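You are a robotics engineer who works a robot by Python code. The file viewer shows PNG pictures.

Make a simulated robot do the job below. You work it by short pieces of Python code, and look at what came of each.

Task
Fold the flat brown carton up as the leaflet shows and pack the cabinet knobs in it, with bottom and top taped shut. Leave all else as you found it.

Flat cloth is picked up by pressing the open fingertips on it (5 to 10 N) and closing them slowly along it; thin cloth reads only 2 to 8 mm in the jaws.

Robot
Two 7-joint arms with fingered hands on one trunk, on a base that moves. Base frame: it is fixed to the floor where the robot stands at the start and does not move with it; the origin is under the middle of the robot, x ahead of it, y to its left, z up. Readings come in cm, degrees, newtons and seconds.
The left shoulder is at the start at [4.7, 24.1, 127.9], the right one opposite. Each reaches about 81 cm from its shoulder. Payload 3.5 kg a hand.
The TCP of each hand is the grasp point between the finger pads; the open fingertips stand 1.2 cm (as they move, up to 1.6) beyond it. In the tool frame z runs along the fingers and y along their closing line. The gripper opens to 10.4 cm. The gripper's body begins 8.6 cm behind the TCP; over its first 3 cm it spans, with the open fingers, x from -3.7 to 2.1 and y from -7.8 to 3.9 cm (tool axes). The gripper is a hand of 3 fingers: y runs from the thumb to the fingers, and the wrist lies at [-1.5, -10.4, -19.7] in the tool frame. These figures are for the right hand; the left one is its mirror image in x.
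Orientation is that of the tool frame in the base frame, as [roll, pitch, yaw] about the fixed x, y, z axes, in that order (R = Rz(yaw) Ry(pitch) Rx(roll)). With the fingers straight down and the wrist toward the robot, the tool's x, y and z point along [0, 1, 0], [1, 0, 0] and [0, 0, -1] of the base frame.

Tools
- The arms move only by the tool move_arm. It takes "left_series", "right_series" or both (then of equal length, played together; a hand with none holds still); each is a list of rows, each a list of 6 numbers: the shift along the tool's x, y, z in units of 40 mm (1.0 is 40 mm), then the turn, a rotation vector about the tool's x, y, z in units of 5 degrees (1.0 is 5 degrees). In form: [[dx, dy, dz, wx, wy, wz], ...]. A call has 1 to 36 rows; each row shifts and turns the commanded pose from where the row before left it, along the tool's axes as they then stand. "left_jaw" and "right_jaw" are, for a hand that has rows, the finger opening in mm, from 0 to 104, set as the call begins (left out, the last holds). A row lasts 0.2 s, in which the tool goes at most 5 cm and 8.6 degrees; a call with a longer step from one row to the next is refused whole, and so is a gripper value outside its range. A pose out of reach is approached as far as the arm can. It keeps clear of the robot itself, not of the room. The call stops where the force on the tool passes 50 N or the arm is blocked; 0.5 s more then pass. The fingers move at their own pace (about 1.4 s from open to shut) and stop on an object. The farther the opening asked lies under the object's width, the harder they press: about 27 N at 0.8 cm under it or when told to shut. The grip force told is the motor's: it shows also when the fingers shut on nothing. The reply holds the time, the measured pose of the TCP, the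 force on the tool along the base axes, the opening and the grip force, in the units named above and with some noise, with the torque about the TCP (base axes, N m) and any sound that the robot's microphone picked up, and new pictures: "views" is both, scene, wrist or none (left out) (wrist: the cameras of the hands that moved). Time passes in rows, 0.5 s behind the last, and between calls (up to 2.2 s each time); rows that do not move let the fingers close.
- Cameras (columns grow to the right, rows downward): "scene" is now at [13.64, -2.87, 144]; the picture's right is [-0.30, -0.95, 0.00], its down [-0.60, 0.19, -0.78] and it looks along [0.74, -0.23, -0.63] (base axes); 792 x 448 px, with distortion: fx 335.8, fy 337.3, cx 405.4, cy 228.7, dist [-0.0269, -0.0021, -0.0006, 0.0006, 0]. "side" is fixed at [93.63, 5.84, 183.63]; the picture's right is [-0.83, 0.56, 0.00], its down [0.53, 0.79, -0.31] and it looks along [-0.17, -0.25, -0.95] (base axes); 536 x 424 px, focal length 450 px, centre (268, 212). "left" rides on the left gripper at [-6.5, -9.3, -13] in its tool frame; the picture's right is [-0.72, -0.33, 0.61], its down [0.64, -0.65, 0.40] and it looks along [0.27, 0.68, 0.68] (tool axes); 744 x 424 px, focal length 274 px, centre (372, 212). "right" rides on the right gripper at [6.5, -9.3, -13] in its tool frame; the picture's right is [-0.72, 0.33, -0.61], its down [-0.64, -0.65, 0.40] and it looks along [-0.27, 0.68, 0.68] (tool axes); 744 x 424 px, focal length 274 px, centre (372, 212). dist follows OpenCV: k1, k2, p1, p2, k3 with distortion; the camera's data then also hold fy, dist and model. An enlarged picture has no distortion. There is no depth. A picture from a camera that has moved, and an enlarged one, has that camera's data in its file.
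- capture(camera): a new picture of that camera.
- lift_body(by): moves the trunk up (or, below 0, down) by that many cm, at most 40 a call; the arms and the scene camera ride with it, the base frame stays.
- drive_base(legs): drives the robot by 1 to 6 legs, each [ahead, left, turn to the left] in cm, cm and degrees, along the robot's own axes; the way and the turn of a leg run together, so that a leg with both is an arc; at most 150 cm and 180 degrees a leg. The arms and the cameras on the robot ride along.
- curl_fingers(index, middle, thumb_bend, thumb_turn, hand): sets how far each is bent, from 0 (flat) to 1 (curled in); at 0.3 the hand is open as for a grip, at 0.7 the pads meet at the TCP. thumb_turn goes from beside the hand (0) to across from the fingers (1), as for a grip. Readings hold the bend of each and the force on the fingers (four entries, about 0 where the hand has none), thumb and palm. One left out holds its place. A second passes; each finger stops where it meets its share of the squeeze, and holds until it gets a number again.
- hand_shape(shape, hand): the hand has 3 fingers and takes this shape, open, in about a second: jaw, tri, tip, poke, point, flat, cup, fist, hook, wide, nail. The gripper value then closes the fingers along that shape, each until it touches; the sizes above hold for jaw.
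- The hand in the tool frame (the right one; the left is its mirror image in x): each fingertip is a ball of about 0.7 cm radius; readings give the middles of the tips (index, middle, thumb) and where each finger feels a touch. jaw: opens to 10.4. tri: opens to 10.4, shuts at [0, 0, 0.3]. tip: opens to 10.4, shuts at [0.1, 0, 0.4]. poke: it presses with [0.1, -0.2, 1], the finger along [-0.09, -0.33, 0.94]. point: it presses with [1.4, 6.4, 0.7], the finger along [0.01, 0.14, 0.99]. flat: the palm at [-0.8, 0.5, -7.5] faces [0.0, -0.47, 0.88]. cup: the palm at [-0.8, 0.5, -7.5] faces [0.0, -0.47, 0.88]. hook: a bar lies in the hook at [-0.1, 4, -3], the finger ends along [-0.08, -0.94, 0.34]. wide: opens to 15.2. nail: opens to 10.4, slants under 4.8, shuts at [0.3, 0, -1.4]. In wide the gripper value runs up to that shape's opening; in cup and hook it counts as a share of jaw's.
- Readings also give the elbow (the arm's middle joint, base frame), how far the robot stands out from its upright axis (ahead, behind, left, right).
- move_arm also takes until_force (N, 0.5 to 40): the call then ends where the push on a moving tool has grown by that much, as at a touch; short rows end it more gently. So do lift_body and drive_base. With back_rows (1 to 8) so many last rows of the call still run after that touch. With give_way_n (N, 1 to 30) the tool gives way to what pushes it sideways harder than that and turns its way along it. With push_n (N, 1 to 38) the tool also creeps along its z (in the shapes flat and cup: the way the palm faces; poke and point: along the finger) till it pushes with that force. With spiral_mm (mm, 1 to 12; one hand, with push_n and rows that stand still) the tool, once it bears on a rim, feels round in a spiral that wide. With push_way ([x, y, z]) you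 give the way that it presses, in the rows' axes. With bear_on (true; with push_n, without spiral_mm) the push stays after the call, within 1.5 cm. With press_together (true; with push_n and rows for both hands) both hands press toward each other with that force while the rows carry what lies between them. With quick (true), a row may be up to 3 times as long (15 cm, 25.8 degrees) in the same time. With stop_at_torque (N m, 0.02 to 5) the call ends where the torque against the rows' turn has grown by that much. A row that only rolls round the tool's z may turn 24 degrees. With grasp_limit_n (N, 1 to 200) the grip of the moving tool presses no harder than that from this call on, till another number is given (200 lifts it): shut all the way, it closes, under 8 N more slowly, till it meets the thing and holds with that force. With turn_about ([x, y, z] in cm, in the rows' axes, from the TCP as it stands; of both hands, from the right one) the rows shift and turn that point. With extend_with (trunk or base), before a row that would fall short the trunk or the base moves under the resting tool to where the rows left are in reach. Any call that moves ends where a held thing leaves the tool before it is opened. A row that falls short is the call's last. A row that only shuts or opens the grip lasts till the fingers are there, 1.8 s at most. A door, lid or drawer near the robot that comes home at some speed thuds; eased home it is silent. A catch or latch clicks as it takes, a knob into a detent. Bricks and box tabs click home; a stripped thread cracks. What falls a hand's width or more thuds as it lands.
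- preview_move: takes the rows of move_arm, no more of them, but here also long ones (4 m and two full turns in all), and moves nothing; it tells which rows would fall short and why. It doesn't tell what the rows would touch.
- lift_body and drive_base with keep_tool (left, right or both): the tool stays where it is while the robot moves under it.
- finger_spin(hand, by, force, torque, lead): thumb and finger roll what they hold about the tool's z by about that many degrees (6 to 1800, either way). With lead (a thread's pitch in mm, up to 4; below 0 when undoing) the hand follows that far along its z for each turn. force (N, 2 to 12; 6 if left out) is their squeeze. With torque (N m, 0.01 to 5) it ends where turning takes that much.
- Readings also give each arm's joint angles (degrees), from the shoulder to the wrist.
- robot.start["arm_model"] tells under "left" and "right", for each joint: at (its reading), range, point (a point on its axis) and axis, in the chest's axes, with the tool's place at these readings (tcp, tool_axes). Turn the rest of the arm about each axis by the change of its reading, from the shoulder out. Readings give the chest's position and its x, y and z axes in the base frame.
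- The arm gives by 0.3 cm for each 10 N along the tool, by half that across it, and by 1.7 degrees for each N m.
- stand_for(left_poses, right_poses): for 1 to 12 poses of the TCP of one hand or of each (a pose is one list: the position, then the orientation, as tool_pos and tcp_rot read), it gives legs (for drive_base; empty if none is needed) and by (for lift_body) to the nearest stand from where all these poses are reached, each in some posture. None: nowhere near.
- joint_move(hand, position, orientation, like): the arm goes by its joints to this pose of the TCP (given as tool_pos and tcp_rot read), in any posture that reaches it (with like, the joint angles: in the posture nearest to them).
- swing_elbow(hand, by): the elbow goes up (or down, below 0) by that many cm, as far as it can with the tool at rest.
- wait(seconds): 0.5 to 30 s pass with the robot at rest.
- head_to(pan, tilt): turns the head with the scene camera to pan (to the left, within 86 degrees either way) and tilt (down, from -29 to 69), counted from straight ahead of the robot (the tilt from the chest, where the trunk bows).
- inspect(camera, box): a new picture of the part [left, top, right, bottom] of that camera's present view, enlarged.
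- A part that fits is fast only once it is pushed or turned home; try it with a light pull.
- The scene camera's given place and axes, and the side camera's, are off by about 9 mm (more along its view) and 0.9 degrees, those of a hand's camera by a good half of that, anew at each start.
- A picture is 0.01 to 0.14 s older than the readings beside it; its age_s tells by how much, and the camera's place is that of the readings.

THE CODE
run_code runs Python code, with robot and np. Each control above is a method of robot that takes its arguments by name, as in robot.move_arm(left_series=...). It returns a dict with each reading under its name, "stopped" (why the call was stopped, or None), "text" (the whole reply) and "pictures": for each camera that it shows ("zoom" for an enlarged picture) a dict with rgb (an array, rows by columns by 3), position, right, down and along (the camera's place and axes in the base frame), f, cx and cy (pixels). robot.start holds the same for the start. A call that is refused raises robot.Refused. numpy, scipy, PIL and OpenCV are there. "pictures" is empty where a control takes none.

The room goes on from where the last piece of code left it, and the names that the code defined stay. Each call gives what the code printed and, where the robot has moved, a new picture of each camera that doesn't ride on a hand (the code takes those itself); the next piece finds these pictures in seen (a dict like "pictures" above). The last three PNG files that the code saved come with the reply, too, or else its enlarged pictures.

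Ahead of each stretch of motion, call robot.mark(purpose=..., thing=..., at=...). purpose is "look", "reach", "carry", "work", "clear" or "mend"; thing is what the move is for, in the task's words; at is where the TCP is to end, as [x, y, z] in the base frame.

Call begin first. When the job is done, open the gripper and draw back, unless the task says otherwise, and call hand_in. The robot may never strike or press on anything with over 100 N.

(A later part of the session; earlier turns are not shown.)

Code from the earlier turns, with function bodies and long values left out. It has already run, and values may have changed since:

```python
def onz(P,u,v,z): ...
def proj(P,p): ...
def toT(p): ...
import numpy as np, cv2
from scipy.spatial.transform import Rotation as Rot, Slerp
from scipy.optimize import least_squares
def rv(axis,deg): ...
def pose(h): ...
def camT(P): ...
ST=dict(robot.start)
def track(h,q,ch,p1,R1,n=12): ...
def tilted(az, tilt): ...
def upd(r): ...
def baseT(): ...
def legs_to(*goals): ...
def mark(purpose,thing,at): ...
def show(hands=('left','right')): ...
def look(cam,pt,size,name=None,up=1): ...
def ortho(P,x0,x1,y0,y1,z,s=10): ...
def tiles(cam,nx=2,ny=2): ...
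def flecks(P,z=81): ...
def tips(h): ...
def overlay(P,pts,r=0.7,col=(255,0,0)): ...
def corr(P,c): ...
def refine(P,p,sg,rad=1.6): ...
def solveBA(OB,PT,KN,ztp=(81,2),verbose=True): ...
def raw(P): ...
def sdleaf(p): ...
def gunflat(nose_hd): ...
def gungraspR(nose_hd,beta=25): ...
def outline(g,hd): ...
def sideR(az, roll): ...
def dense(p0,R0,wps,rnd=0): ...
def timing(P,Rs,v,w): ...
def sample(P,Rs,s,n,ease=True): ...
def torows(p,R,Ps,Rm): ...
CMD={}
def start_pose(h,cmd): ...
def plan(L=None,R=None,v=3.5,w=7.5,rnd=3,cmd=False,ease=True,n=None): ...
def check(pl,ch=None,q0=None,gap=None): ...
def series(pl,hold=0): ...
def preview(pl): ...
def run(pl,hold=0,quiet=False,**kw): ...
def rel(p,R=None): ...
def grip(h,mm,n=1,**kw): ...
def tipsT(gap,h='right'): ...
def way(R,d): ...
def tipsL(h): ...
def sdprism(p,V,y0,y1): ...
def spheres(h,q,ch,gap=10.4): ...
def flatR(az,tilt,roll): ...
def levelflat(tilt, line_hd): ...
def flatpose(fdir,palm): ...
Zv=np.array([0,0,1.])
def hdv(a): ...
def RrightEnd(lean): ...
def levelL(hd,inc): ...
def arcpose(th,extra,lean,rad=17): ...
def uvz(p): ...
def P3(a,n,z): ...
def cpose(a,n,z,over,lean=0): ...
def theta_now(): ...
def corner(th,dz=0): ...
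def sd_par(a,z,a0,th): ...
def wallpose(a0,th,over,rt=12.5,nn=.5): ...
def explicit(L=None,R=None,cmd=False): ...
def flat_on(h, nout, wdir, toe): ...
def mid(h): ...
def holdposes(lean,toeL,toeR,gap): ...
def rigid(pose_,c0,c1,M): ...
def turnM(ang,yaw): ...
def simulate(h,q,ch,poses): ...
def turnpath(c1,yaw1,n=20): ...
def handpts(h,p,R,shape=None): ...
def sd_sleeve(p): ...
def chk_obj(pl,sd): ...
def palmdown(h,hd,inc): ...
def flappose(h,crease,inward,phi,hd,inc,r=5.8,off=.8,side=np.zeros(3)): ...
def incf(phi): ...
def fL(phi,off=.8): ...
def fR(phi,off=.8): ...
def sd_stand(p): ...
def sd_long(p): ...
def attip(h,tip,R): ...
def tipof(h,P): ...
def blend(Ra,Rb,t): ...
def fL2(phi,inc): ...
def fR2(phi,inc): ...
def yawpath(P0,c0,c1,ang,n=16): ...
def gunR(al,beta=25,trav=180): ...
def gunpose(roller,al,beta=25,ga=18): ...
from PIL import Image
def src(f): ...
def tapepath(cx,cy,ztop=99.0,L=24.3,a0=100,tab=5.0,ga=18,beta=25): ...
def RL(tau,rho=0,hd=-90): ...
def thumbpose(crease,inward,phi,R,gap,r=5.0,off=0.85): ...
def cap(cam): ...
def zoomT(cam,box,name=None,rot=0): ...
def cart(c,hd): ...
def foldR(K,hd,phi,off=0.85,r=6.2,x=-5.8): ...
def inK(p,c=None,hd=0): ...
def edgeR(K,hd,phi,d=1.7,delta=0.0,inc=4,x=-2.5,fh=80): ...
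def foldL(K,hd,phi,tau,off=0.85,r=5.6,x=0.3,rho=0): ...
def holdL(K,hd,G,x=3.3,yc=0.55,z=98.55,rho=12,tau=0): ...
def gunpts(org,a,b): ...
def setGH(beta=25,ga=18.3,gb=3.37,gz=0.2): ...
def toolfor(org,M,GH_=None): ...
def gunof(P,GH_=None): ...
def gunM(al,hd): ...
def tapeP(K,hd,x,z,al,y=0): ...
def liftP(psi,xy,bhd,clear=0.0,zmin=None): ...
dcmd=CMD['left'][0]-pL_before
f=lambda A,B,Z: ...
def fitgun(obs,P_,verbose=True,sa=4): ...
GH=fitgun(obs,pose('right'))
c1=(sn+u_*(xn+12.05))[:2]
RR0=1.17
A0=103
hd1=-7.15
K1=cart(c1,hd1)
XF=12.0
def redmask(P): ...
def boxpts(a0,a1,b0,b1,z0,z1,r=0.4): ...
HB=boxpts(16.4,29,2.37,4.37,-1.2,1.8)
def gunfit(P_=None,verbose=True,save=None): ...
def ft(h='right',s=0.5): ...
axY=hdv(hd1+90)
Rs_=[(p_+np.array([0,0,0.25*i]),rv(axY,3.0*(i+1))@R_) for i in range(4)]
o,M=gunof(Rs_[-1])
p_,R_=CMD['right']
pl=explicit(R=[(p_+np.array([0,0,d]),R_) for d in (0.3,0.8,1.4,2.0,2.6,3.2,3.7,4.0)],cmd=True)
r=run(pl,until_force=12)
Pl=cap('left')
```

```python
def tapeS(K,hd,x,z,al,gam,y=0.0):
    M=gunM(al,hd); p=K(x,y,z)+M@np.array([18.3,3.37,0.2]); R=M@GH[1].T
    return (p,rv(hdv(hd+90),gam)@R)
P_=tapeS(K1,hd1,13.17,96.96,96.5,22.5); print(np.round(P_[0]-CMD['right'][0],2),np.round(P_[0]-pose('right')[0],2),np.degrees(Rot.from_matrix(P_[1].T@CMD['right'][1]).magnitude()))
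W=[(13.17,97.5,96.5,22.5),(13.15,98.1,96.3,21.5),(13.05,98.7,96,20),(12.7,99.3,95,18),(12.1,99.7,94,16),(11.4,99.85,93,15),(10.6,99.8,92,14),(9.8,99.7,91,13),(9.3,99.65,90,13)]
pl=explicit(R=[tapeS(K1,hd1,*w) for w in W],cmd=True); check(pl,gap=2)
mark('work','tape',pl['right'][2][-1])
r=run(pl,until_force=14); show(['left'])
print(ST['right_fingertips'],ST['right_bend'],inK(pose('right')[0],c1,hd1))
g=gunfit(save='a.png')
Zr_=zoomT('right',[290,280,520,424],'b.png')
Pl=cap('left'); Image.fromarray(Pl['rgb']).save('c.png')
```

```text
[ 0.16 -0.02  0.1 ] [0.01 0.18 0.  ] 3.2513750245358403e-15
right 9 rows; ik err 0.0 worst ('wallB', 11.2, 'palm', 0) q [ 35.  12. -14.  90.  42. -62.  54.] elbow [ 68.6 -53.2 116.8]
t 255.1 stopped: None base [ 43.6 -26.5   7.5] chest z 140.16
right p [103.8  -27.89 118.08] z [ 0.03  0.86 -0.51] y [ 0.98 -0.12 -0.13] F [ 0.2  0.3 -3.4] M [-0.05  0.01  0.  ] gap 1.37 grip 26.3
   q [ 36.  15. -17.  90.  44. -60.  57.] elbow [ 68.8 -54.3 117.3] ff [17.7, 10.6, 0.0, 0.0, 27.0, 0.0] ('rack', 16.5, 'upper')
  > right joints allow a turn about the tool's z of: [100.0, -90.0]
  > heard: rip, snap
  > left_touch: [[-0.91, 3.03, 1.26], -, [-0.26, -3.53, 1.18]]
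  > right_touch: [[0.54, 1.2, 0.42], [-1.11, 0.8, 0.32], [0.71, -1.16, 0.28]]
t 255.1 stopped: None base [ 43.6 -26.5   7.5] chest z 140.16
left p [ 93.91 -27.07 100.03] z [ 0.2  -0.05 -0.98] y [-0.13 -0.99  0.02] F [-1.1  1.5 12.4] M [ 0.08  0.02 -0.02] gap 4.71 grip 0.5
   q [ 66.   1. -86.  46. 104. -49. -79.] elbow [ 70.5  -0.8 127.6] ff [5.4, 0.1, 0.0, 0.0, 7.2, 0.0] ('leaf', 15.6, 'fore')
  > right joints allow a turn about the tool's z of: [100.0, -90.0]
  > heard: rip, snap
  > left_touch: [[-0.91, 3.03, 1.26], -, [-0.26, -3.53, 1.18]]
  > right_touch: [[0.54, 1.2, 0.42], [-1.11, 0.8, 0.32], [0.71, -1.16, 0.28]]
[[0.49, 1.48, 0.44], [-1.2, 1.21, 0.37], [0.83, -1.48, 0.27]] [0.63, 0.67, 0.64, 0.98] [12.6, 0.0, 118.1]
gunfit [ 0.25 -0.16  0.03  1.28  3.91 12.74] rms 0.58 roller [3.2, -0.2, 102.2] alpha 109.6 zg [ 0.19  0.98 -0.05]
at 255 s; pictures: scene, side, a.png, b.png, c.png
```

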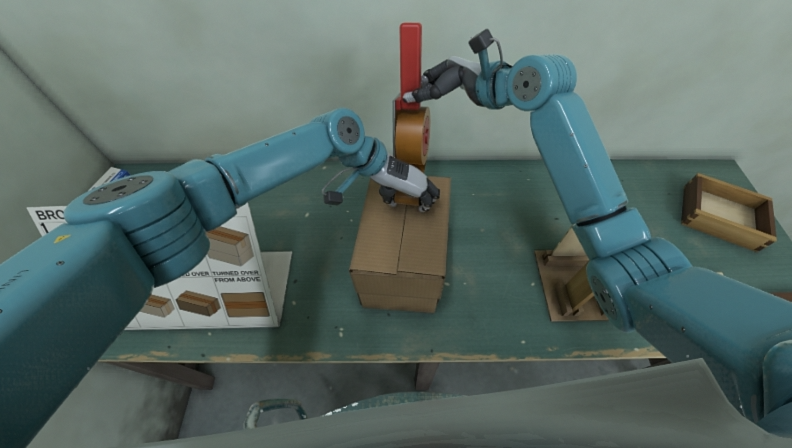

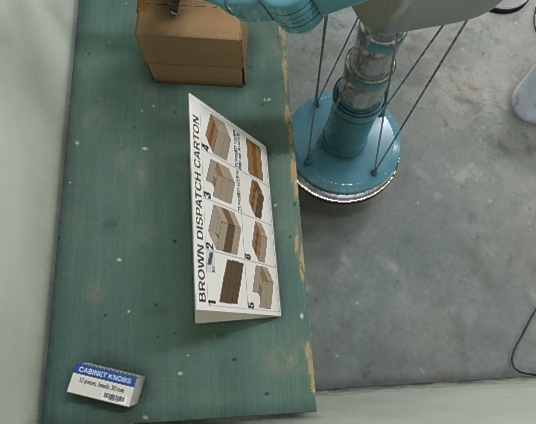

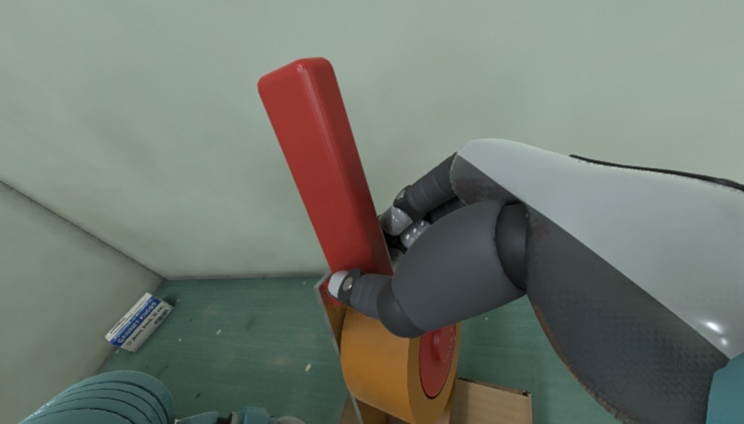

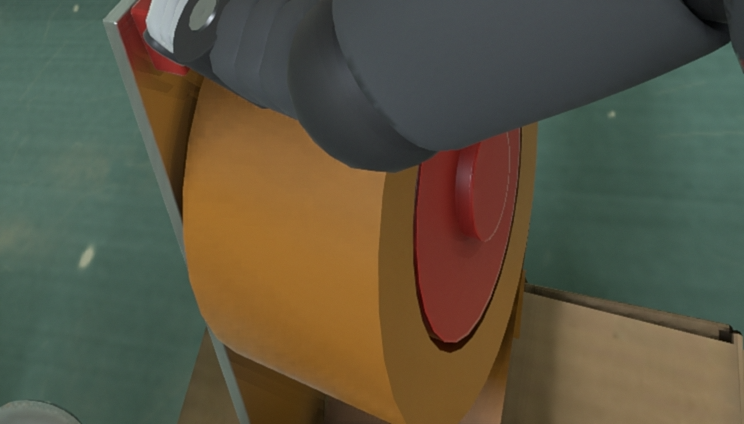

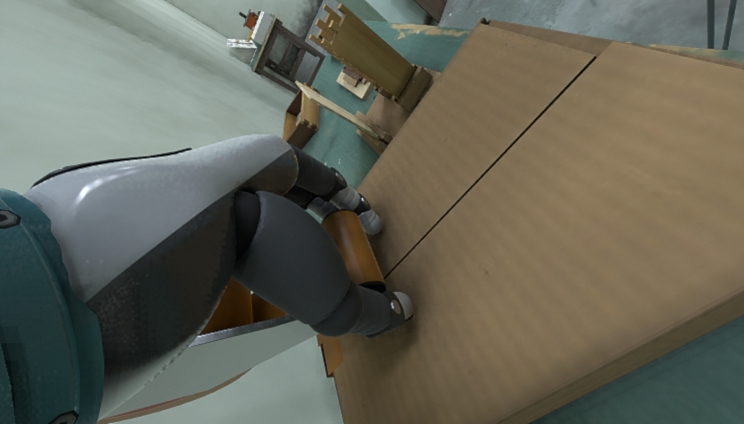

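```python
pL,RLc=pose('left')
TL=tips('left'); print([inK(t,c1,hd1) for t in TL])
piv=(TL[0]+TL[2])/2
axL=hdv(hd1-90)
# left: roll about the line thumb-index, relative to the standing command
Lc=(pL+dcmd,CMD['left'][1])
CMD['left']=Lc
Ls=[rigid(Lc,piv+dcmd,piv+dcmd,rv(axL,a)) for a in (0,0,0,0,2,6,10,14,18,21,23,23,23,23)]
print(np.round(Ls[-1][1][:,2],2),np.round(Ls[-1][0],2))
p_,R_=CMD['right']
WP=[(p_+hdv(hd1)*3+Zv*0.8,R_),(K1(18.5,0,119.3),rv(hdv(hd1+90),-6)@R_),(K1(21.3,0,118.3),rv(hdv(hd1+90),-11)@R_),(K1(21.3,0,111.0),rv(hdv(hd1+90),-11)@R_)]
pr=plan(R=WP,cmd=True,n=len(Ls),rnd=1.5)
Rs_=list(zip(pr['right'][2],pr['right'][3]))
for P_ in Rs_: o,M=gunof(P_,g); print(inK(P_[0],c1,hd1),'roller',inK(o,c1,hd1))
pl=explicit(L=Ls,R=Rs_,cmd=True); check(pl,gap=4)
```

```text
[[2.2, -3.2, 99.6], [3.8, -3.8, 99.8], [2.9, 2.8, 99.8]]
[ 0.57 -0.07 -0.82] [ 94.17 -26.27  99.19]
[13.3, 0.2, 118.1] roller [4.0, -0.1, 102.1]
[14.4, 0.2, 118.4] roller [5.1, -0.1, 102.5]
[15.6, 0.2, 118.7] roller [6.3, -0.1, 102.7]
[16.8, 0.1, 119.0] roller [8.2, -0.2, 102.6]
[18.0, 0.0, 119.1] roller [10.1, -0.3, 102.4]
[19.2, 0.0, 119.0] roller [12.0, -0.3, 102.0]
[20.3, 0.0, 118.6] roller [13.8, -0.3, 101.3]
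[21.1, 0.0, 117.7] roller [15.0, -0.3, 100.2]
[21.3, 0.0, 116.5] roller [15.2, -0.3, 99.0]
[21.3, 0.0, 115.3] roller [15.2, -0.3, 97.8]
[21.3, 0.0, 114.0] roller [15.2, -0.3, 96.6]
[21.3, 0.0, 112.8] roller [15.2, -0.3, 95.4]
[21.3, 0.0, 111.6] roller [15.2, -0.3, 94.2]
[21.3, -0.0, 111.0] roller [15.2, -0.3, 93.6]
left 14 rows; ik err 0.0 worst ('leaf', 13.6, 'wrist', 10) q [ 65.  14. -97.  73.  74. -21. -56.] elbow [ 69.2   5.7 126.5]
right 14 rows; ik err 0.01 worst ('wallB', 8.8, 'fing', 8) q [ 44.  10. -17.  53.  63. -36.  18.] elbow [ 72.1 -51.4 120.1]
at 255 s; pictures: none, as the robot has not moved
```

```python
Ls=[(p+np.array([0,0,-0.25*np.clip((i-3)/7,0,1)]),R) for i,(p,R) in enumerate(Ls)]
pl=explicit(L=Ls,R=Rs_,cmd=True)
mark('mend','tape',Rs_[-1][0])
r=run(pl)
print([inK(t,c1,hd1) for t in tips('left')],ST['right_fingertips'],ST['right_bend'])
g=gunfit(save='a.png')
Za=zoomT('scene',[340,100,480,300],'b.png')
Pl=cap('left'); Image.fromarray(Pl['rgb']).save('c.png')
```

```text
t 258.2 stopped: None base [ 43.6 -26.5   7.5] chest z 140.23
left p [ 93.75 -27.04 100.02] z [ 0.57 -0.11 -0.82] y [-0.13 -0.99  0.04] F [-5.3  2.2 16.4] M [-0.22  0.09 -0.08] gap 4.98 grip 0.5
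   q [ 65.  14. -96.  74.  76. -21. -58.] elbow [ 69.    5.9 126.6] ff [11.7, 0.0, 0.0, 0.1, 4.0, 0.0] ('leaf', 14.0, 'wrist')
right p [112.5  -29.15 111.13] z [ 0.13  0.85 -0.51] y [ 0.99 -0.11  0.06] F [ 0.9  0.2 -4.1] M [0.02 0.12 0.  ] gap 1.41 grip 27.2
   q [ 45.  10. -16.  52.  63. -37.  17.] elbow [ 72.4 -51.3 120.1] ff [14.0, 12.0, 0.1, 0.1, 26.2, 0.0] ('wallB', 9.4, 'fing')
  > left joints allow a turn about the tool's z of: [100.0, -60.0]
  > right joints allow a turn about the tool's z of: [70.0, 0.0]
  > left_touch: [[-0.81, 3.17, 1.15], -, [-0.2, -3.75, 1.19]]
  > right_touch: [[0.28, 1.11, 0.41], [-1.12, 1.18, 0.35], [-0.06, -1.06, 0.33]]
[[2.3, -3.4, 99.6], [3.6, -3.7, 100.5], [2.8, 3.0, 99.8]] [[0.24, 1.51, 0.35], [-1.13, 1.64, 0.4], [-0.2, -1.62, 0.3]] [0.64, 0.63, 0.63, 1.0]
gunfit [-0.17 -0.09 -0.    3.04  6.72 -4.25] rms 1.76 roller [19.8, -0.3, 92.4] alpha 84.4 zg [0.03 1.   0.01]
at 258 s; pictures: scene, side, a.png, b.png, c.png
```

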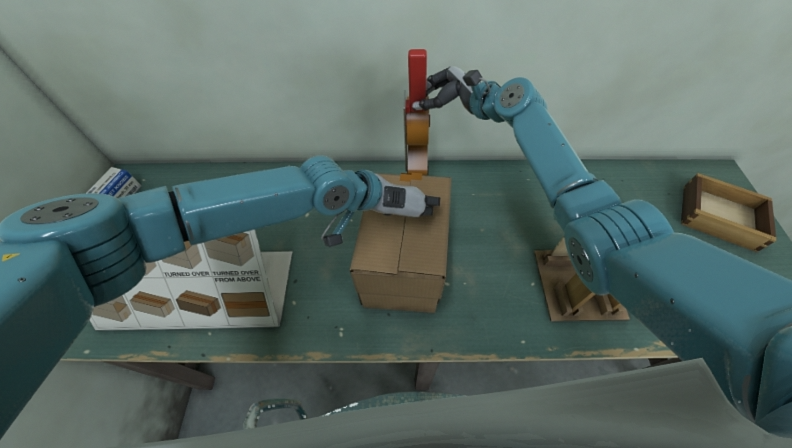

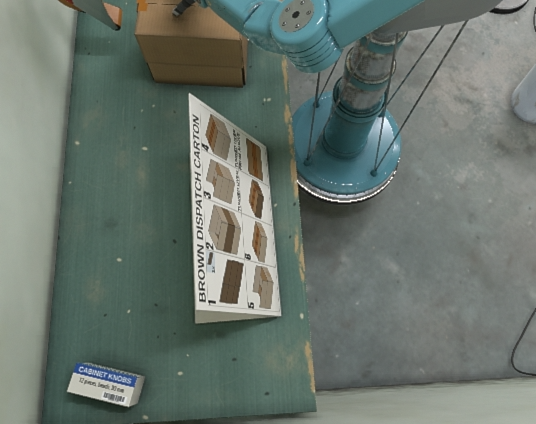

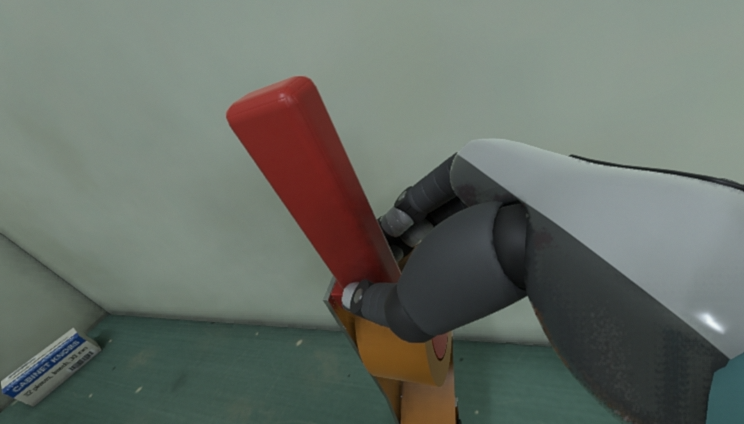

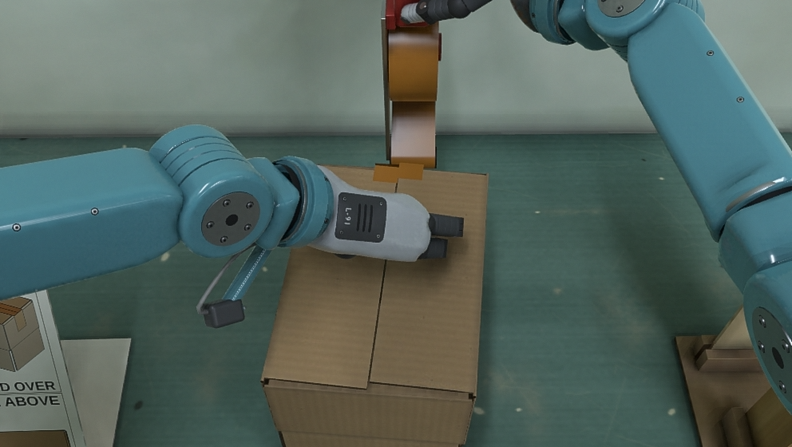

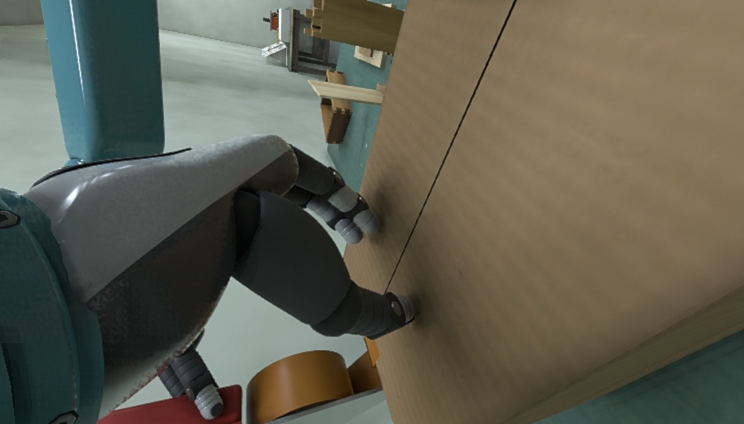

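```python
Za=zoomT('scene',[385,140,445,195],'a.png')
Zs=zoomT('side',[70,0,170,60],'b.png')
print(np.round(onz(Za,330,330,98.9),2))
```

```text
[101.14 -26.88  98.9 ]
at 258 s; pictures: a.png, b.png
```

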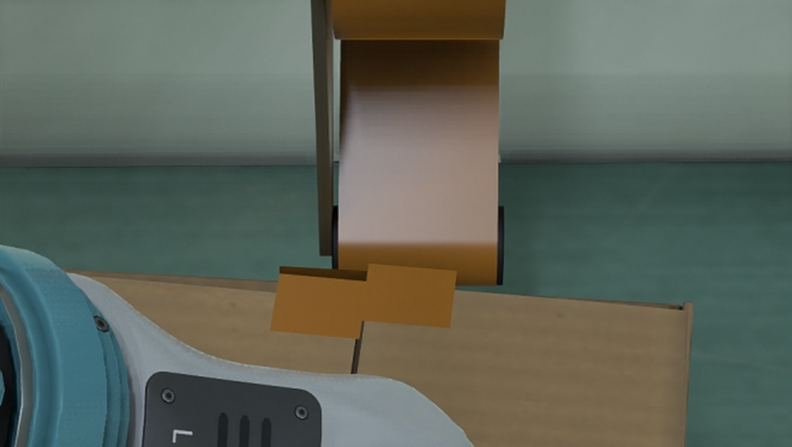

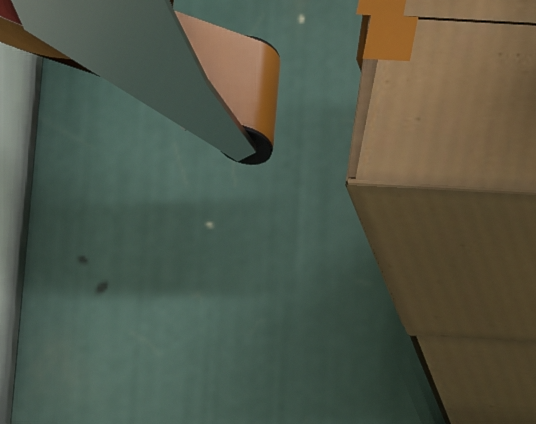

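```python
def sideroller(Z_,uv,yplane=2.75):
    a=onz(Z_,*uv,90.0); b=onz(Z_,*uv,100.0); ya=(a[:2]-c1)@hdv(hd1+90)[:2]; yb=(b[:2]-c1)@hdv(hd1+90)[:2]
    t=(yplane-ya)/(yb-ya); return inK(a+(b-a)*t,c1,hd1)
print('roller from side cam',sideroller(Zs,(250,147)))
Pw=tapeS(K1,hd1,13.17,93.2,96.5,22)
p_,R_=CMD['right']
Rs_=[(p_+(Pw[0]-p_)*s,blend(R_,Pw[1],s)) for s in (0.1,0.25,0.4,0.52,0.62,0.72,0.82,0.92,1.0,1.0)]
Rs_+=[tapeS(K1,hd1,13.17,z,96.5,22) for z in (93.5,94.2,95.0,95.8,96.6,97.2,97.5)]
pl=explicit(R=Rs_,cmd=True); check(pl,gap=2)
mark('work','tape',Rs_[-1][0])
r=run(pl); show(['left'])
print(ST['right_fingertips'],ST['right_bend'],inK(pose('right')[0],c1,hd1))
g=gunfit(save='a.png')
Zs=zoomT('side',[90,0,190,60],'b.png')
```

```text
roller from side cam [18.4, 2.8, 93.6]
right 17 rows; ik err 0.01 worst ('wallB', 9.5, 'fing', 0) q [ 52.  11. -18.  56.  55. -62.  49.] elbow [ 74.5 -51.9 123.6]
t 261.9 stopped: None base [ 43.6 -26.5   7.5] chest z 140.23
right p [109.74 -28.73 115.42] z [-0.09  0.88 -0.47] y [ 0.92 -0.11 -0.37] F [ 2.1  0.1 -3.5] M [-0.03 -0.5  -0.01] gap 1.44 grip 26.8
   q [ 52.  12. -18.  56.  55. -62.  49.] elbow [ 74.5 -51.9 123.4] ff [12.7, 17.8, 0.1, 0.0, 27.5, 0.1] ('wallB', 11.1, 'palm')
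  > right joints allow a turn about the tool's z of: [40.0, -50.0]
  > left_touch: [[-0.78, 3.19, 1.13], -, [-0.21, -3.72, 1.15]]
  > right_touch: [[0.56, 0.7, 0.29], [-1.36, 1.28, 0.56], [-0.37, -1.33, 0.19]]
t 261.9 stopped: None base [ 43.6 -26.5   7.5] chest z 140.23
left p [ 93.76 -27.05 100.02] z [ 0.57 -0.11 -0.82] y [-0.13 -0.99  0.04] F [-5.4  1.6 16.4] M [-0.23  0.09 -0.1 ] gap 4.98 grip 0.0
   q [ 65.  14. -96.  74.  76. -21. -58.] elbow [ 69.    5.9 126.6] ff [12.0, 0.1, 0.0, 0.0, 4.1, 0.1] ('leaf', 14.0, 'wrist')
  > right joints allow a turn about the tool's z of: [40.0, -50.0]
  > left_touch: [[-0.78, 3.19, 1.13], -, [-0.21, -3.72, 1.15]]
  > right_touch: [[0.56, 0.7, 0.29], [-1.36, 1.28, 0.56], [-0.37, -1.33, 0.19]]
[[0.67, 1.0, 0.32], [-1.1, 1.73, 0.4], [-0.62, -1.75, 0.24]] [0.69, 0.63, 0.62, 1.0] [18.6, -0.0, 115.4]
gunfit [ -0.31  -0.07   0.01  -0.5    3.16 -20.62] rms 0.49 roller [14.1, -1.3, 97.1] alpha 93.4 zg [-0.05  1.   -0.01]
at 262 s; pictures: scene, side, a.png, b.png
```

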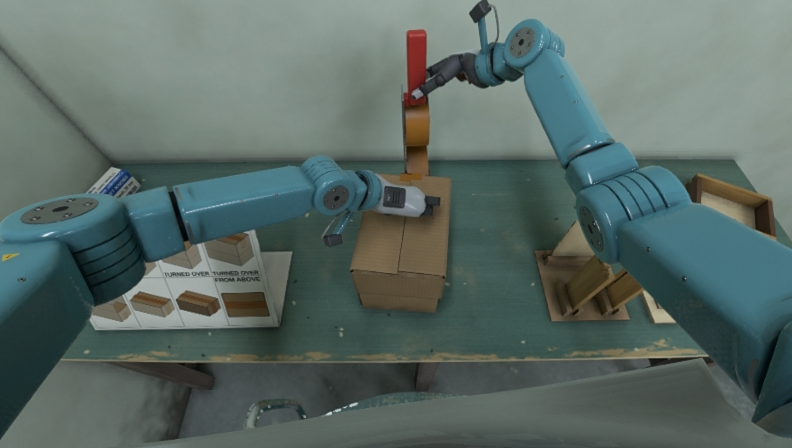

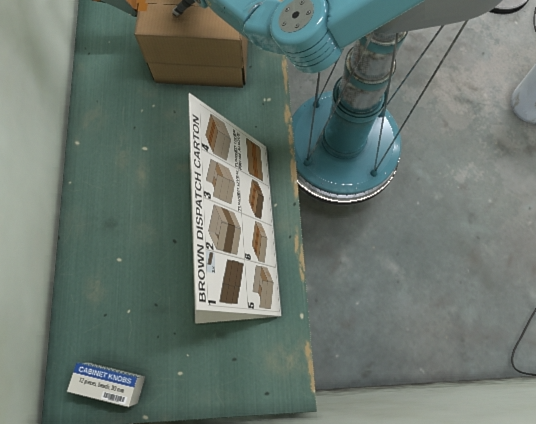

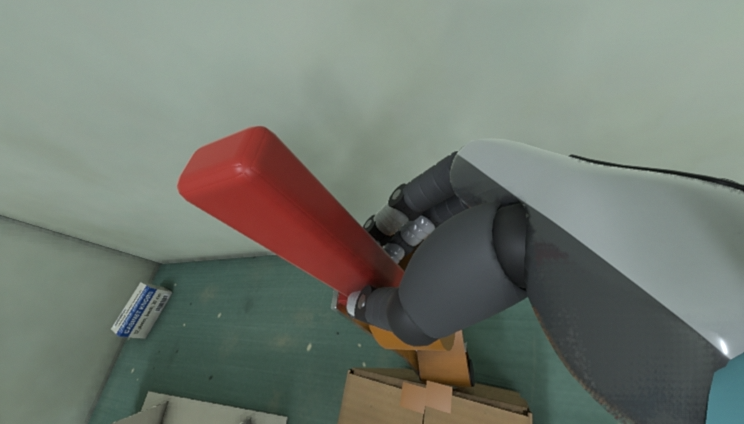

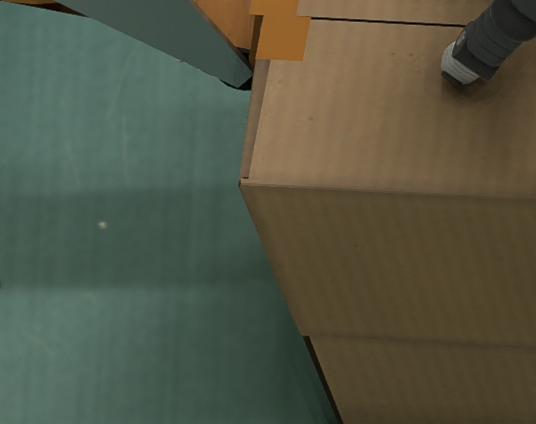

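```python
W=[(97.3,17,0.0),(96.6,11,0.2),(95.4,7,0.6),(94.2,7,0.9),(93.4,10,0.9),(93.2,15,0.9),(93.2,20,0.9),(93.2,24,0.9),(93.2,27,0.9),(93.2,29,0.9)]
Rs_=[tapeS(K1,hd1,13.17,z,96.5,gm,y) for z,gm,y in W]
pl=explicit(R=Rs_,cmd=True); check(pl,gap=2)
mark('mend','tape',Rs_[-1][0])
r=run(pl,hold=2); show(['left'])
print(ST['right_fingertips'],ST['right_bend'],inK(pose('right')[0],c1,hd1),np.round(toT(np.array(ST['right_mean force'])),2))
g=gunfit(save='a.png')
Zr_=zoomT('right',[310,300,530,424],'b.png')
Zs=zoomT('side',[90,0,190,60],'c.png')
```

```text
right 10 rows; ik err 0.0 worst ('wallB', 10.8, 'palm', 9) q [ 56.   8. -18.  40.  58. -60.  44.] elbow [ 75.7 -49.8 125.3]
t 264.6 stopped: None base [ 43.6 -26.5   7.5] chest z 140.42
right p [110.2  -27.81 111.52] z [-0.13  0.89 -0.44] y [ 0.88 -0.1  -0.46] F [ 6.6 -1.9 -4.5] M [-0.08 -1.05 -0.07] gap 1.52 grip 27.5
   q [ 56.   9. -19.  42.  59. -59.  44.] elbow [ 75.3 -49.7 124.7] ff [13.6, 25.7, 0.0, 0.0, 33.5, 0.1] ('wallB', 10.6, 'palm')
  > right joints allow a turn about the tool's z of: [20.0, -30.0]
  > left_touch: [[-0.84, 3.18, 1.07], -, [-0.16, -3.82, 1.18]]
  > right_touch: [[0.33, 0.71, 0.32], [-1.64, 1.59, 0.91], [-0.43, -1.34, 0.19]]
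t 264.6 stopped: None base [ 43.6 -26.5   7.5] chest z 140.42
left p [ 93.76 -27.05 100.02] z [ 0.57 -0.11 -0.82] y [-0.13 -0.99  0.04] F [-6.4  1.9 16.7] M [-0.21  0.1  -0.06] gap 4.98 grip 0.3
   q [ 65.  14. -96.  74.  76. -21. -58.] elbow [ 69.    5.9 126.6] ff [12.1, 0.1, 0.0, 0.1, 4.5, 0.1] ('leaf', 14.0, 'wrist')
  > right joints allow a turn about the tool's z of: [20.0, -30.0]
  > left_touch: [[-0.84, 3.18, 1.07], -, [-0.16, -3.82, 1.18]]
  > right_touch: [[0.33, 0.71, 0.32], [-1.64, 1.59, 0.91], [-0.43, -1.34, 0.19]]
[[0.48, 1.12, 0.31], [-1.21, 1.87, 0.36], [-0.49, -1.77, 0.39]] [0.69, 0.61, 0.62, 1.0] [19.0, 0.9, 111.5] [ 5.67 -0.57 -4.8 ]
gunfit [ -0.63  -0.04   0.27  -4.54   5.49 -24.48] rms 0.76 roller [14.0, 0.8, 92.9] alpha 94.0 zg [-0.01  1.    0.04]
at 265 s; pictures: scene, side, a.png, b.png, c.png
```

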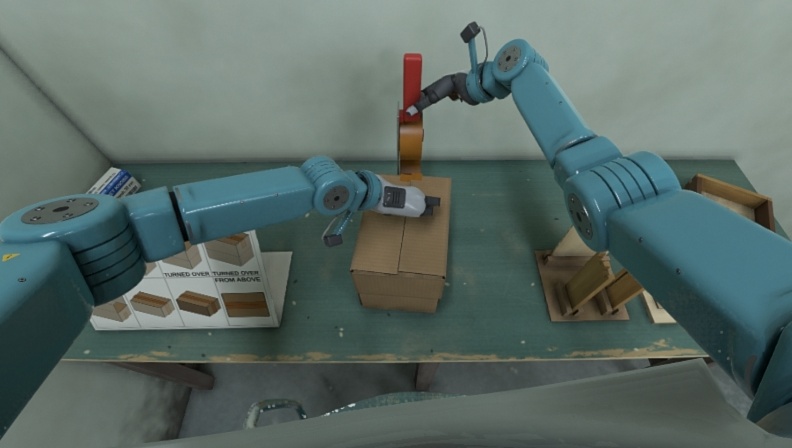

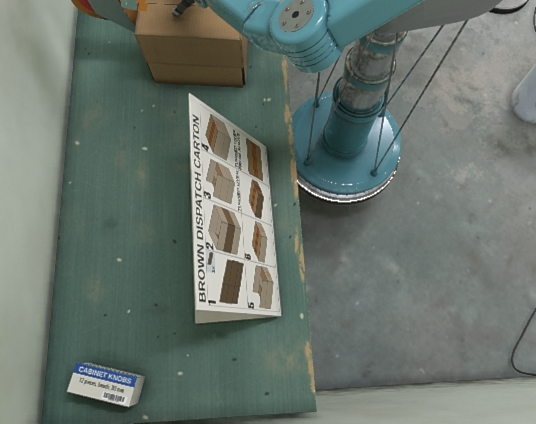

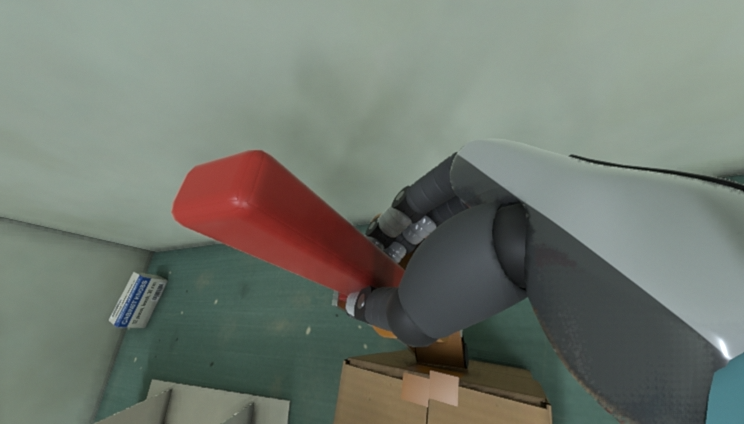

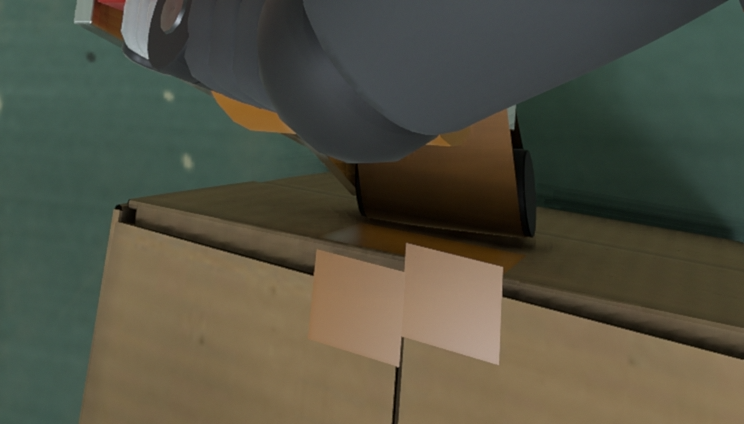

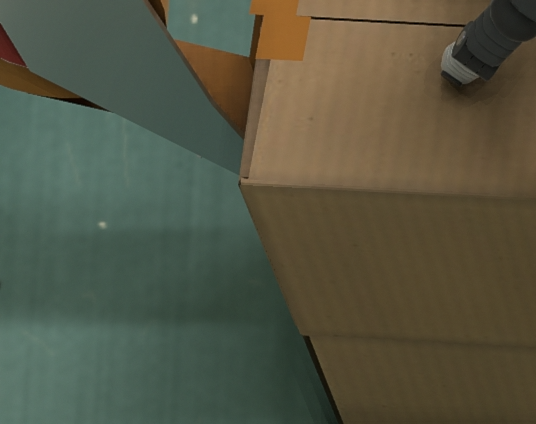

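```python
W=[(93.6,28,0.85),(94.3,27,0.75),(95.1,26.5,0.65),(95.9,26,0.55),(96.7,26,0.45),(97.4,26,0.4),(97.8,26,0.4)]
Rs_=[tapeS(K1,hd1,13.17,z,96.5,gm,y) for z,gm,y in W]
pl=explicit(R=Rs_,cmd=True)
mark('work','tape',Rs_[-1][0])
r=run(pl); show(['left'])
print(ST['right_fingertips'],ST['right_bend'],inK(pose('right')[0],c1,hd1))
g=gunfit(save='a.png')
Zr_=zoomT('right',[310,300,530,424],'b.png')
Zs=zoomT('side',[90,0,190,60],'c.png')
```

```text
t 266.4 stopped: None base [ 43.6 -26.5   7.5] chest z 140.42
right p [109.9  -28.37 115.98] z [-0.12  0.88 -0.46] y [ 0.9  -0.1  -0.43] F [ 5.1 -1.  -4.1] M [-0.07 -0.92 -0.07] gap 1.52 grip 26.4
   q [ 54.  11. -19.  53.  57. -63.  51.] elbow [ 75.3 -51.8 124.6] ff [14.9, 22.2, 0.0, 0.0, 31.8, 0.0] ('wallB', 10.9, 'palm')
  > right joints allow a turn about the tool's z of: [30.0, -50.0]
  > heard: rip
  > left_touch: [[-0.79, 3.13, 1.13], -, [-0.27, -3.74, 1.1]]
  > right_touch: [[0.31, 0.78, 0.24], [-1.5, 1.62, 0.87], [-0.24, -1.48, 0.23]]
t 266.4 stopped: None base [ 43.6 -26.5   7.5] chest z 140.42
left p [ 93.76 -27.05 100.02] z [ 0.57 -0.11 -0.82] y [-0.13 -0.99  0.04] F [-5.3  2.7 16.5] M [-0.18  0.11 -0.11] gap 5.0 grip 0.9
   q [ 65.  14. -96.  74.  76. -21. -58.] elbow [ 69.    5.9 126.6] ff [12.1, 0.1, 0.0, 0.1, 4.3, 0.0] ('leaf', 14.0, 'wrist')
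  > right joints allow a turn about the tool's z of: [30.0, -50.0]
  > heard: rip
  > left_touch: [[-0.79, 3.13, 1.13], -, [-0.27, -3.74, 1.1]]
  > right_touch: [[0.31, 0.78, 0.24], [-1.5, 1.62, 0.87], [-0.24, -1.48, 0.23]]
[[0.48, 1.12, 0.31], [-1.31, 1.8, 0.41], [-0.35, -1.83, 0.26]] [0.68, 0.61, 0.62, 1.0] [18.7, 0.3, 116.0]
gunfit [ -0.5   -0.07   0.32  -5.06   5.16 -21.24] rms 0.72 roller [13.8, 0.0, 97.5] alpha 94.2 zg [0.02 1.   0.02]
at 266 s; pictures: scene, side, a.png, b.png, c.png
```

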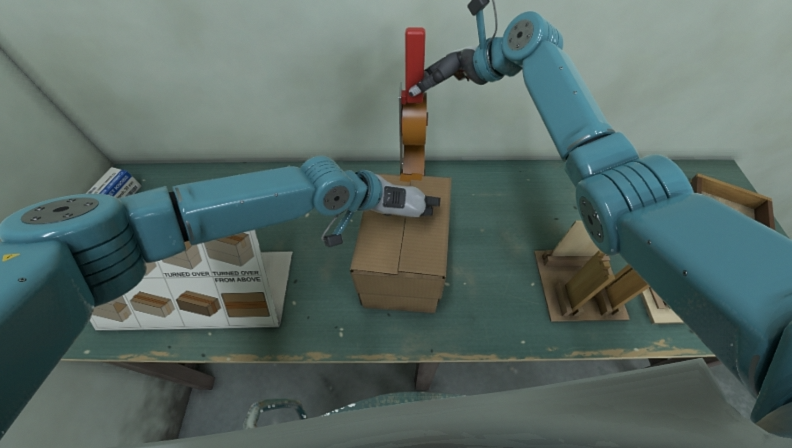

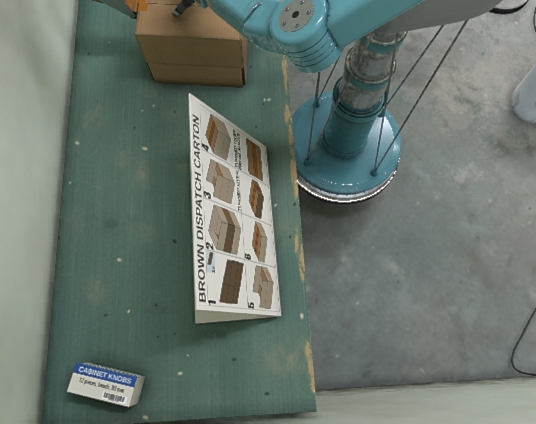

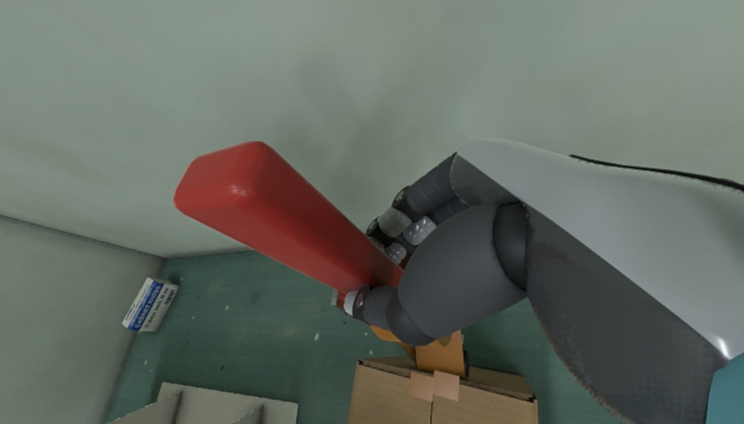

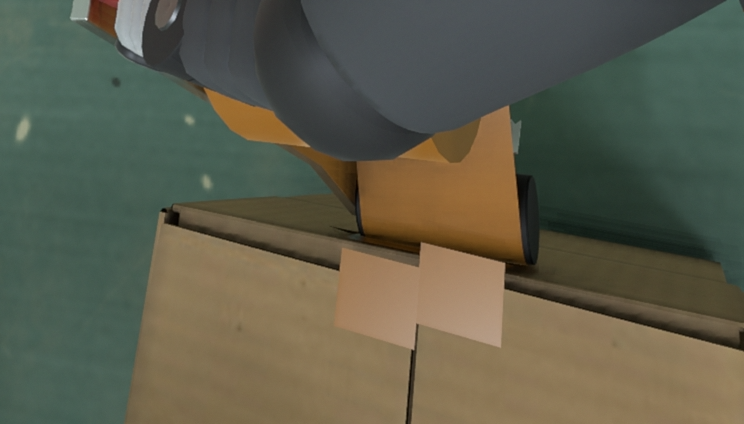

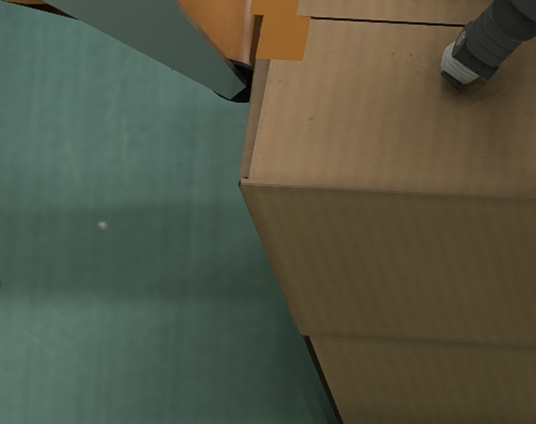

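```python
print('side cam roller',sideroller(Zs,(236,83)))
GA=18.7
def tapeS(K,hd,x,z,al,gam,y=0.0):
    M=gunM(al,hd); p=K(x,y,z)+M@np.array([GA,3.37,0.2]); R=M@GH[1].T
    return (p,rv(hdv(hd+90),gam)@R)
print(np.round(tapeS(K1,hd1,13.17,97.5,96.5,26,0.4)[0]-CMD['right'][0],2),np.round(CMD['right'][0]-pose('right')[0],2))
W=[(13.17,97.45,94,25.5),(13.17,97.45,89,25),(13.17,97.5,83,24.5),(13.17,97.55,77,24),(13.17,97.7,71,23.5),(13.17,98.0,65,23),(13.17,98.4,60,22.5),(13.05,98.9,56,22),(12.7,99.4,54,21),(12.1,99.85,53,20),(11.4,100.04,53,19),(10.6,100.04,53,19),(9.8,100.04,53,19),(9.3,100.04,53,19)]
Rs_=[tapeS(K1,hd1,*w,y=0.4) for w in W]
pl=explicit(R=Rs_,cmd=True); check(pl,gap=2)
# clearance gun/right hand to left hand
def jawballs(h,P_,gap):
    s=1 if h=='right' else -1; g2=gap/2; out=[]
    for x in (0.6,-1.1):
        for y,z,r_ in ((g2+0.7,0.3,0.8),(g2*0.8+2.2,-2,1.0),(g2*0.6+3,-4.5,1.2),(g2*0.3+2.7,-7,1.3),(2.2,-9,1.5)): out.append(((s*x*1.2,y,z),r_))
    for y,z,r_ in ((-g2-0.7,0.3,0.9),(-g2*0.8-2.2,-2.5,1.2),(-g2*0.5-3.3,-5.5,1.7),(-5,-9,2.2)): out.append(((0,y,z),r_))
    out+=[((-0.6*s,-1.5,-10.5),3.0),((-1*s,-5,-13),3.3),((-1.5*s,-8.5,-17),4.2),((-1.5*s,-10.4,-19.7),5),((6.5*s,-9.3,-13),2.3),((3*s,-9.5,-15.5),1.2)]
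    return np.array([P_[0]+P_[1]@np.array(c) for c,r_ in out]),np.array([r_ for c,r_ in out])
def gunsd(pts,o,M):
    q=(pts-o)@M; d=[]
    def cyl(c,r_,z0,z1):
        dr=np.linalg.norm(q[:,:2]-c,axis=1)-r_; dz=np.maximum(z0-q[:,2],q[:,2]-z1); return np.where((dr>0)&(dz>0),np.hypot(dr,dz),np.maximum(dr,dz))
    d=[cyl([0,0],1.3,-2.8,3.2),cyl([10.2,5.95],5.3,-3.2,3.2)]+[cyl([a,3.37],1.1,-1.2,1.8) for a in range(17,30,2)]+[cyl([a,0.15*a+1],1.8,-2.5,3.2) for a in (2,4,6)]+[cyl([a,0.14*a+0.5],1.0,2.9,3.2) for a in range(8,18,2)]
    return np.min(d,0)
BL,rl=jawballs('left',pose('left'),5)
for w,P_ in list(zip(W,Rs_))[5::2]+[(W[-1],Rs_[-1])]:
    BR,rr=jawballs('right',P_,2); dh=(np.linalg.norm(BL[:,None]-BR[None],axis=2)-rl[:,None]-rr[None]).min()
    print(w,'hands',round(dh,1),'gun',round((gunsd(BL,K1(w[0],0.2,w[1]),gunM(w[2],hd1))-rl).min(),1))
preview(pl)
```

```text
side cam roller [12.9, 2.8, 97.9]
[ 0.04 -0.01  0.1 ] [-0.11  0.29 -0.38]
right 14 rows; ik err 0.01 worst ('wallB', 11.9, 'palm', 0) q [  6.  17. -21. 118.  20. -33.  52.] elbow [ 55.3 -56.9 111.5]
(13.17, 98.0, 65, 23) hands 7.9 gun 6.8
(13.05, 98.9, 56, 22) hands 5.6 gun 6.1
(12.1, 99.85, 53, 20) hands 4.8 gun 5.2
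(10.6, 100.04, 53, 19) hands 3.9 gun 3.9
(9.3, 100.04, 53, 19) hands 3.3 gun 2.8
(9.3, 100.04, 53, 19) hands 3.3 gun 2.8
every row is in reach
right fingertips at the last pose, as now bent (base frame): [[67.2, -69.2, 117.9], [67.7, -70.7, 116.7], [65.1, -68.2, 116.0]]
at 266 s; pictures: scene, side
```

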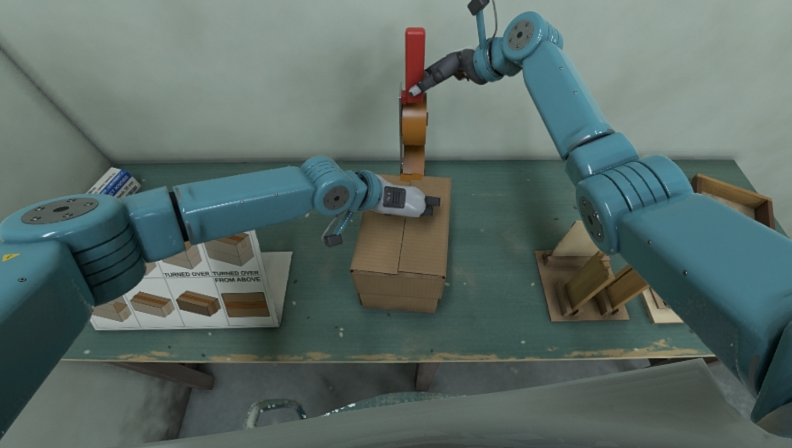

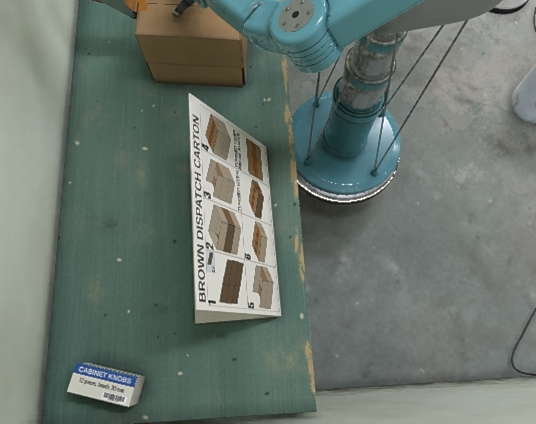

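```python
W=[(13.17,97.3,94,25.5),(13.17,97.2,89,25),(13.17,97.2,83,24.5),(13.17,97.25,77,24),(13.17,97.4,71,23.5),(13.17,97.7,65,23),(13.17,98.15,60,22.5),(13.05,98.7,56,22),(12.7,99.25,54,21),(12.1,99.7,53,20),(11.4,99.9,53,19.5),(10.6,99.9,53,19),(9.8,99.9,53,19),(9.0,99.9,53,19),(8.5,99.9,53,19)]
Rs_=[tapeS(K1,hd1,*w,y=0.4) for w in W]
pl=explicit(R=Rs_,cmd=True)
mark('work','tape',Rs_[-1][0])
r=run(pl); show(['left'])
print(ST['right_fingertips'],ST['right_bend'],inK(pose('right')[0],c1,hd1))
g=gunfit(save='a.png')
Za=zoomT('scene',[340,100,480,300],'b.png')
Zs=zoomT('side',[115,0,215,60],'c.png')
```

```text
t 269.9 stopped: None base [ 43.6 -26.5   7.5] chest z 140.34
right p [ 91.18 -25.84 117.58] z [ 0.31  0.83 -0.46] y [ 0.9  -0.11  0.42] F [ 1.4 -0.4  3.5] M [-0.14 -0.5  -0.01] gap 1.43 grip 27.1
   q [  4.  16. -21. 120.  19. -33.  51.] elbow [ 54.7 -56.8 111.3] ff [15.9, 13.3, 0.0, 0.0, 26.6, 0.0] ('rack', 20.0, 'fore')
  > right joints allow a turn about the tool's z of: [30.0, -310.0]
  > heard: rip, rip
  > left_touch: [[-0.84, 3.17, 1.06], -, [-0.16, -3.76, 1.23]]
  > right_touch: [[0.5, 0.87, 0.53], [-1.26, 1.11, 0.48], [0.36, -1.35, 0.27]]
t 269.9 stopped: None base [ 43.6 -26.5   7.5] chest z 140.34
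left p [ 93.76 -27.05 100.01] z [ 0.57 -0.11 -0.82] y [-0.13 -0.99  0.04] F [-4.8  2.  15.2] M [-0.24  0.1  -0.09] gap 4.96 grip 0.6
   q [ 64.  14. -96.  74.  76. -20. -58.] elbow [ 69.1   5.8 126.5] ff [11.6, 0.1, 0.0, 0.1, 3.4, 0.1] ('leaf', 13.9, 'wrist')
  > right joints allow a turn about the tool's z of: [30.0, -310.0]
  > heard: rip, rip
  > left_touch: [[-0.84, 3.17, 1.06], -, [-0.16, -3.76, 1.23]]
  > right_touch: [[0.5, 0.87, 0.53], [-1.26, 1.11, 0.48], [0.36, -1.35, 0.27]]
[[0.38, 1.3, 0.29], [-1.12, 1.48, 0.32], [0.34, -1.81, 0.26]] [0.66, 0.65, 0.62, 0.99] [-0.2, 0.5, 117.6]
gunfit [ -0.19   0.51  -0.31 -22.57   3.53  -3.18] rms 4.36 roller [8.9, -0.2, 101.3] alpha 52.5 zg [0.4  0.91 0.14]
at 270 s; pictures: scene, side, a.png, b.png, c.png
```

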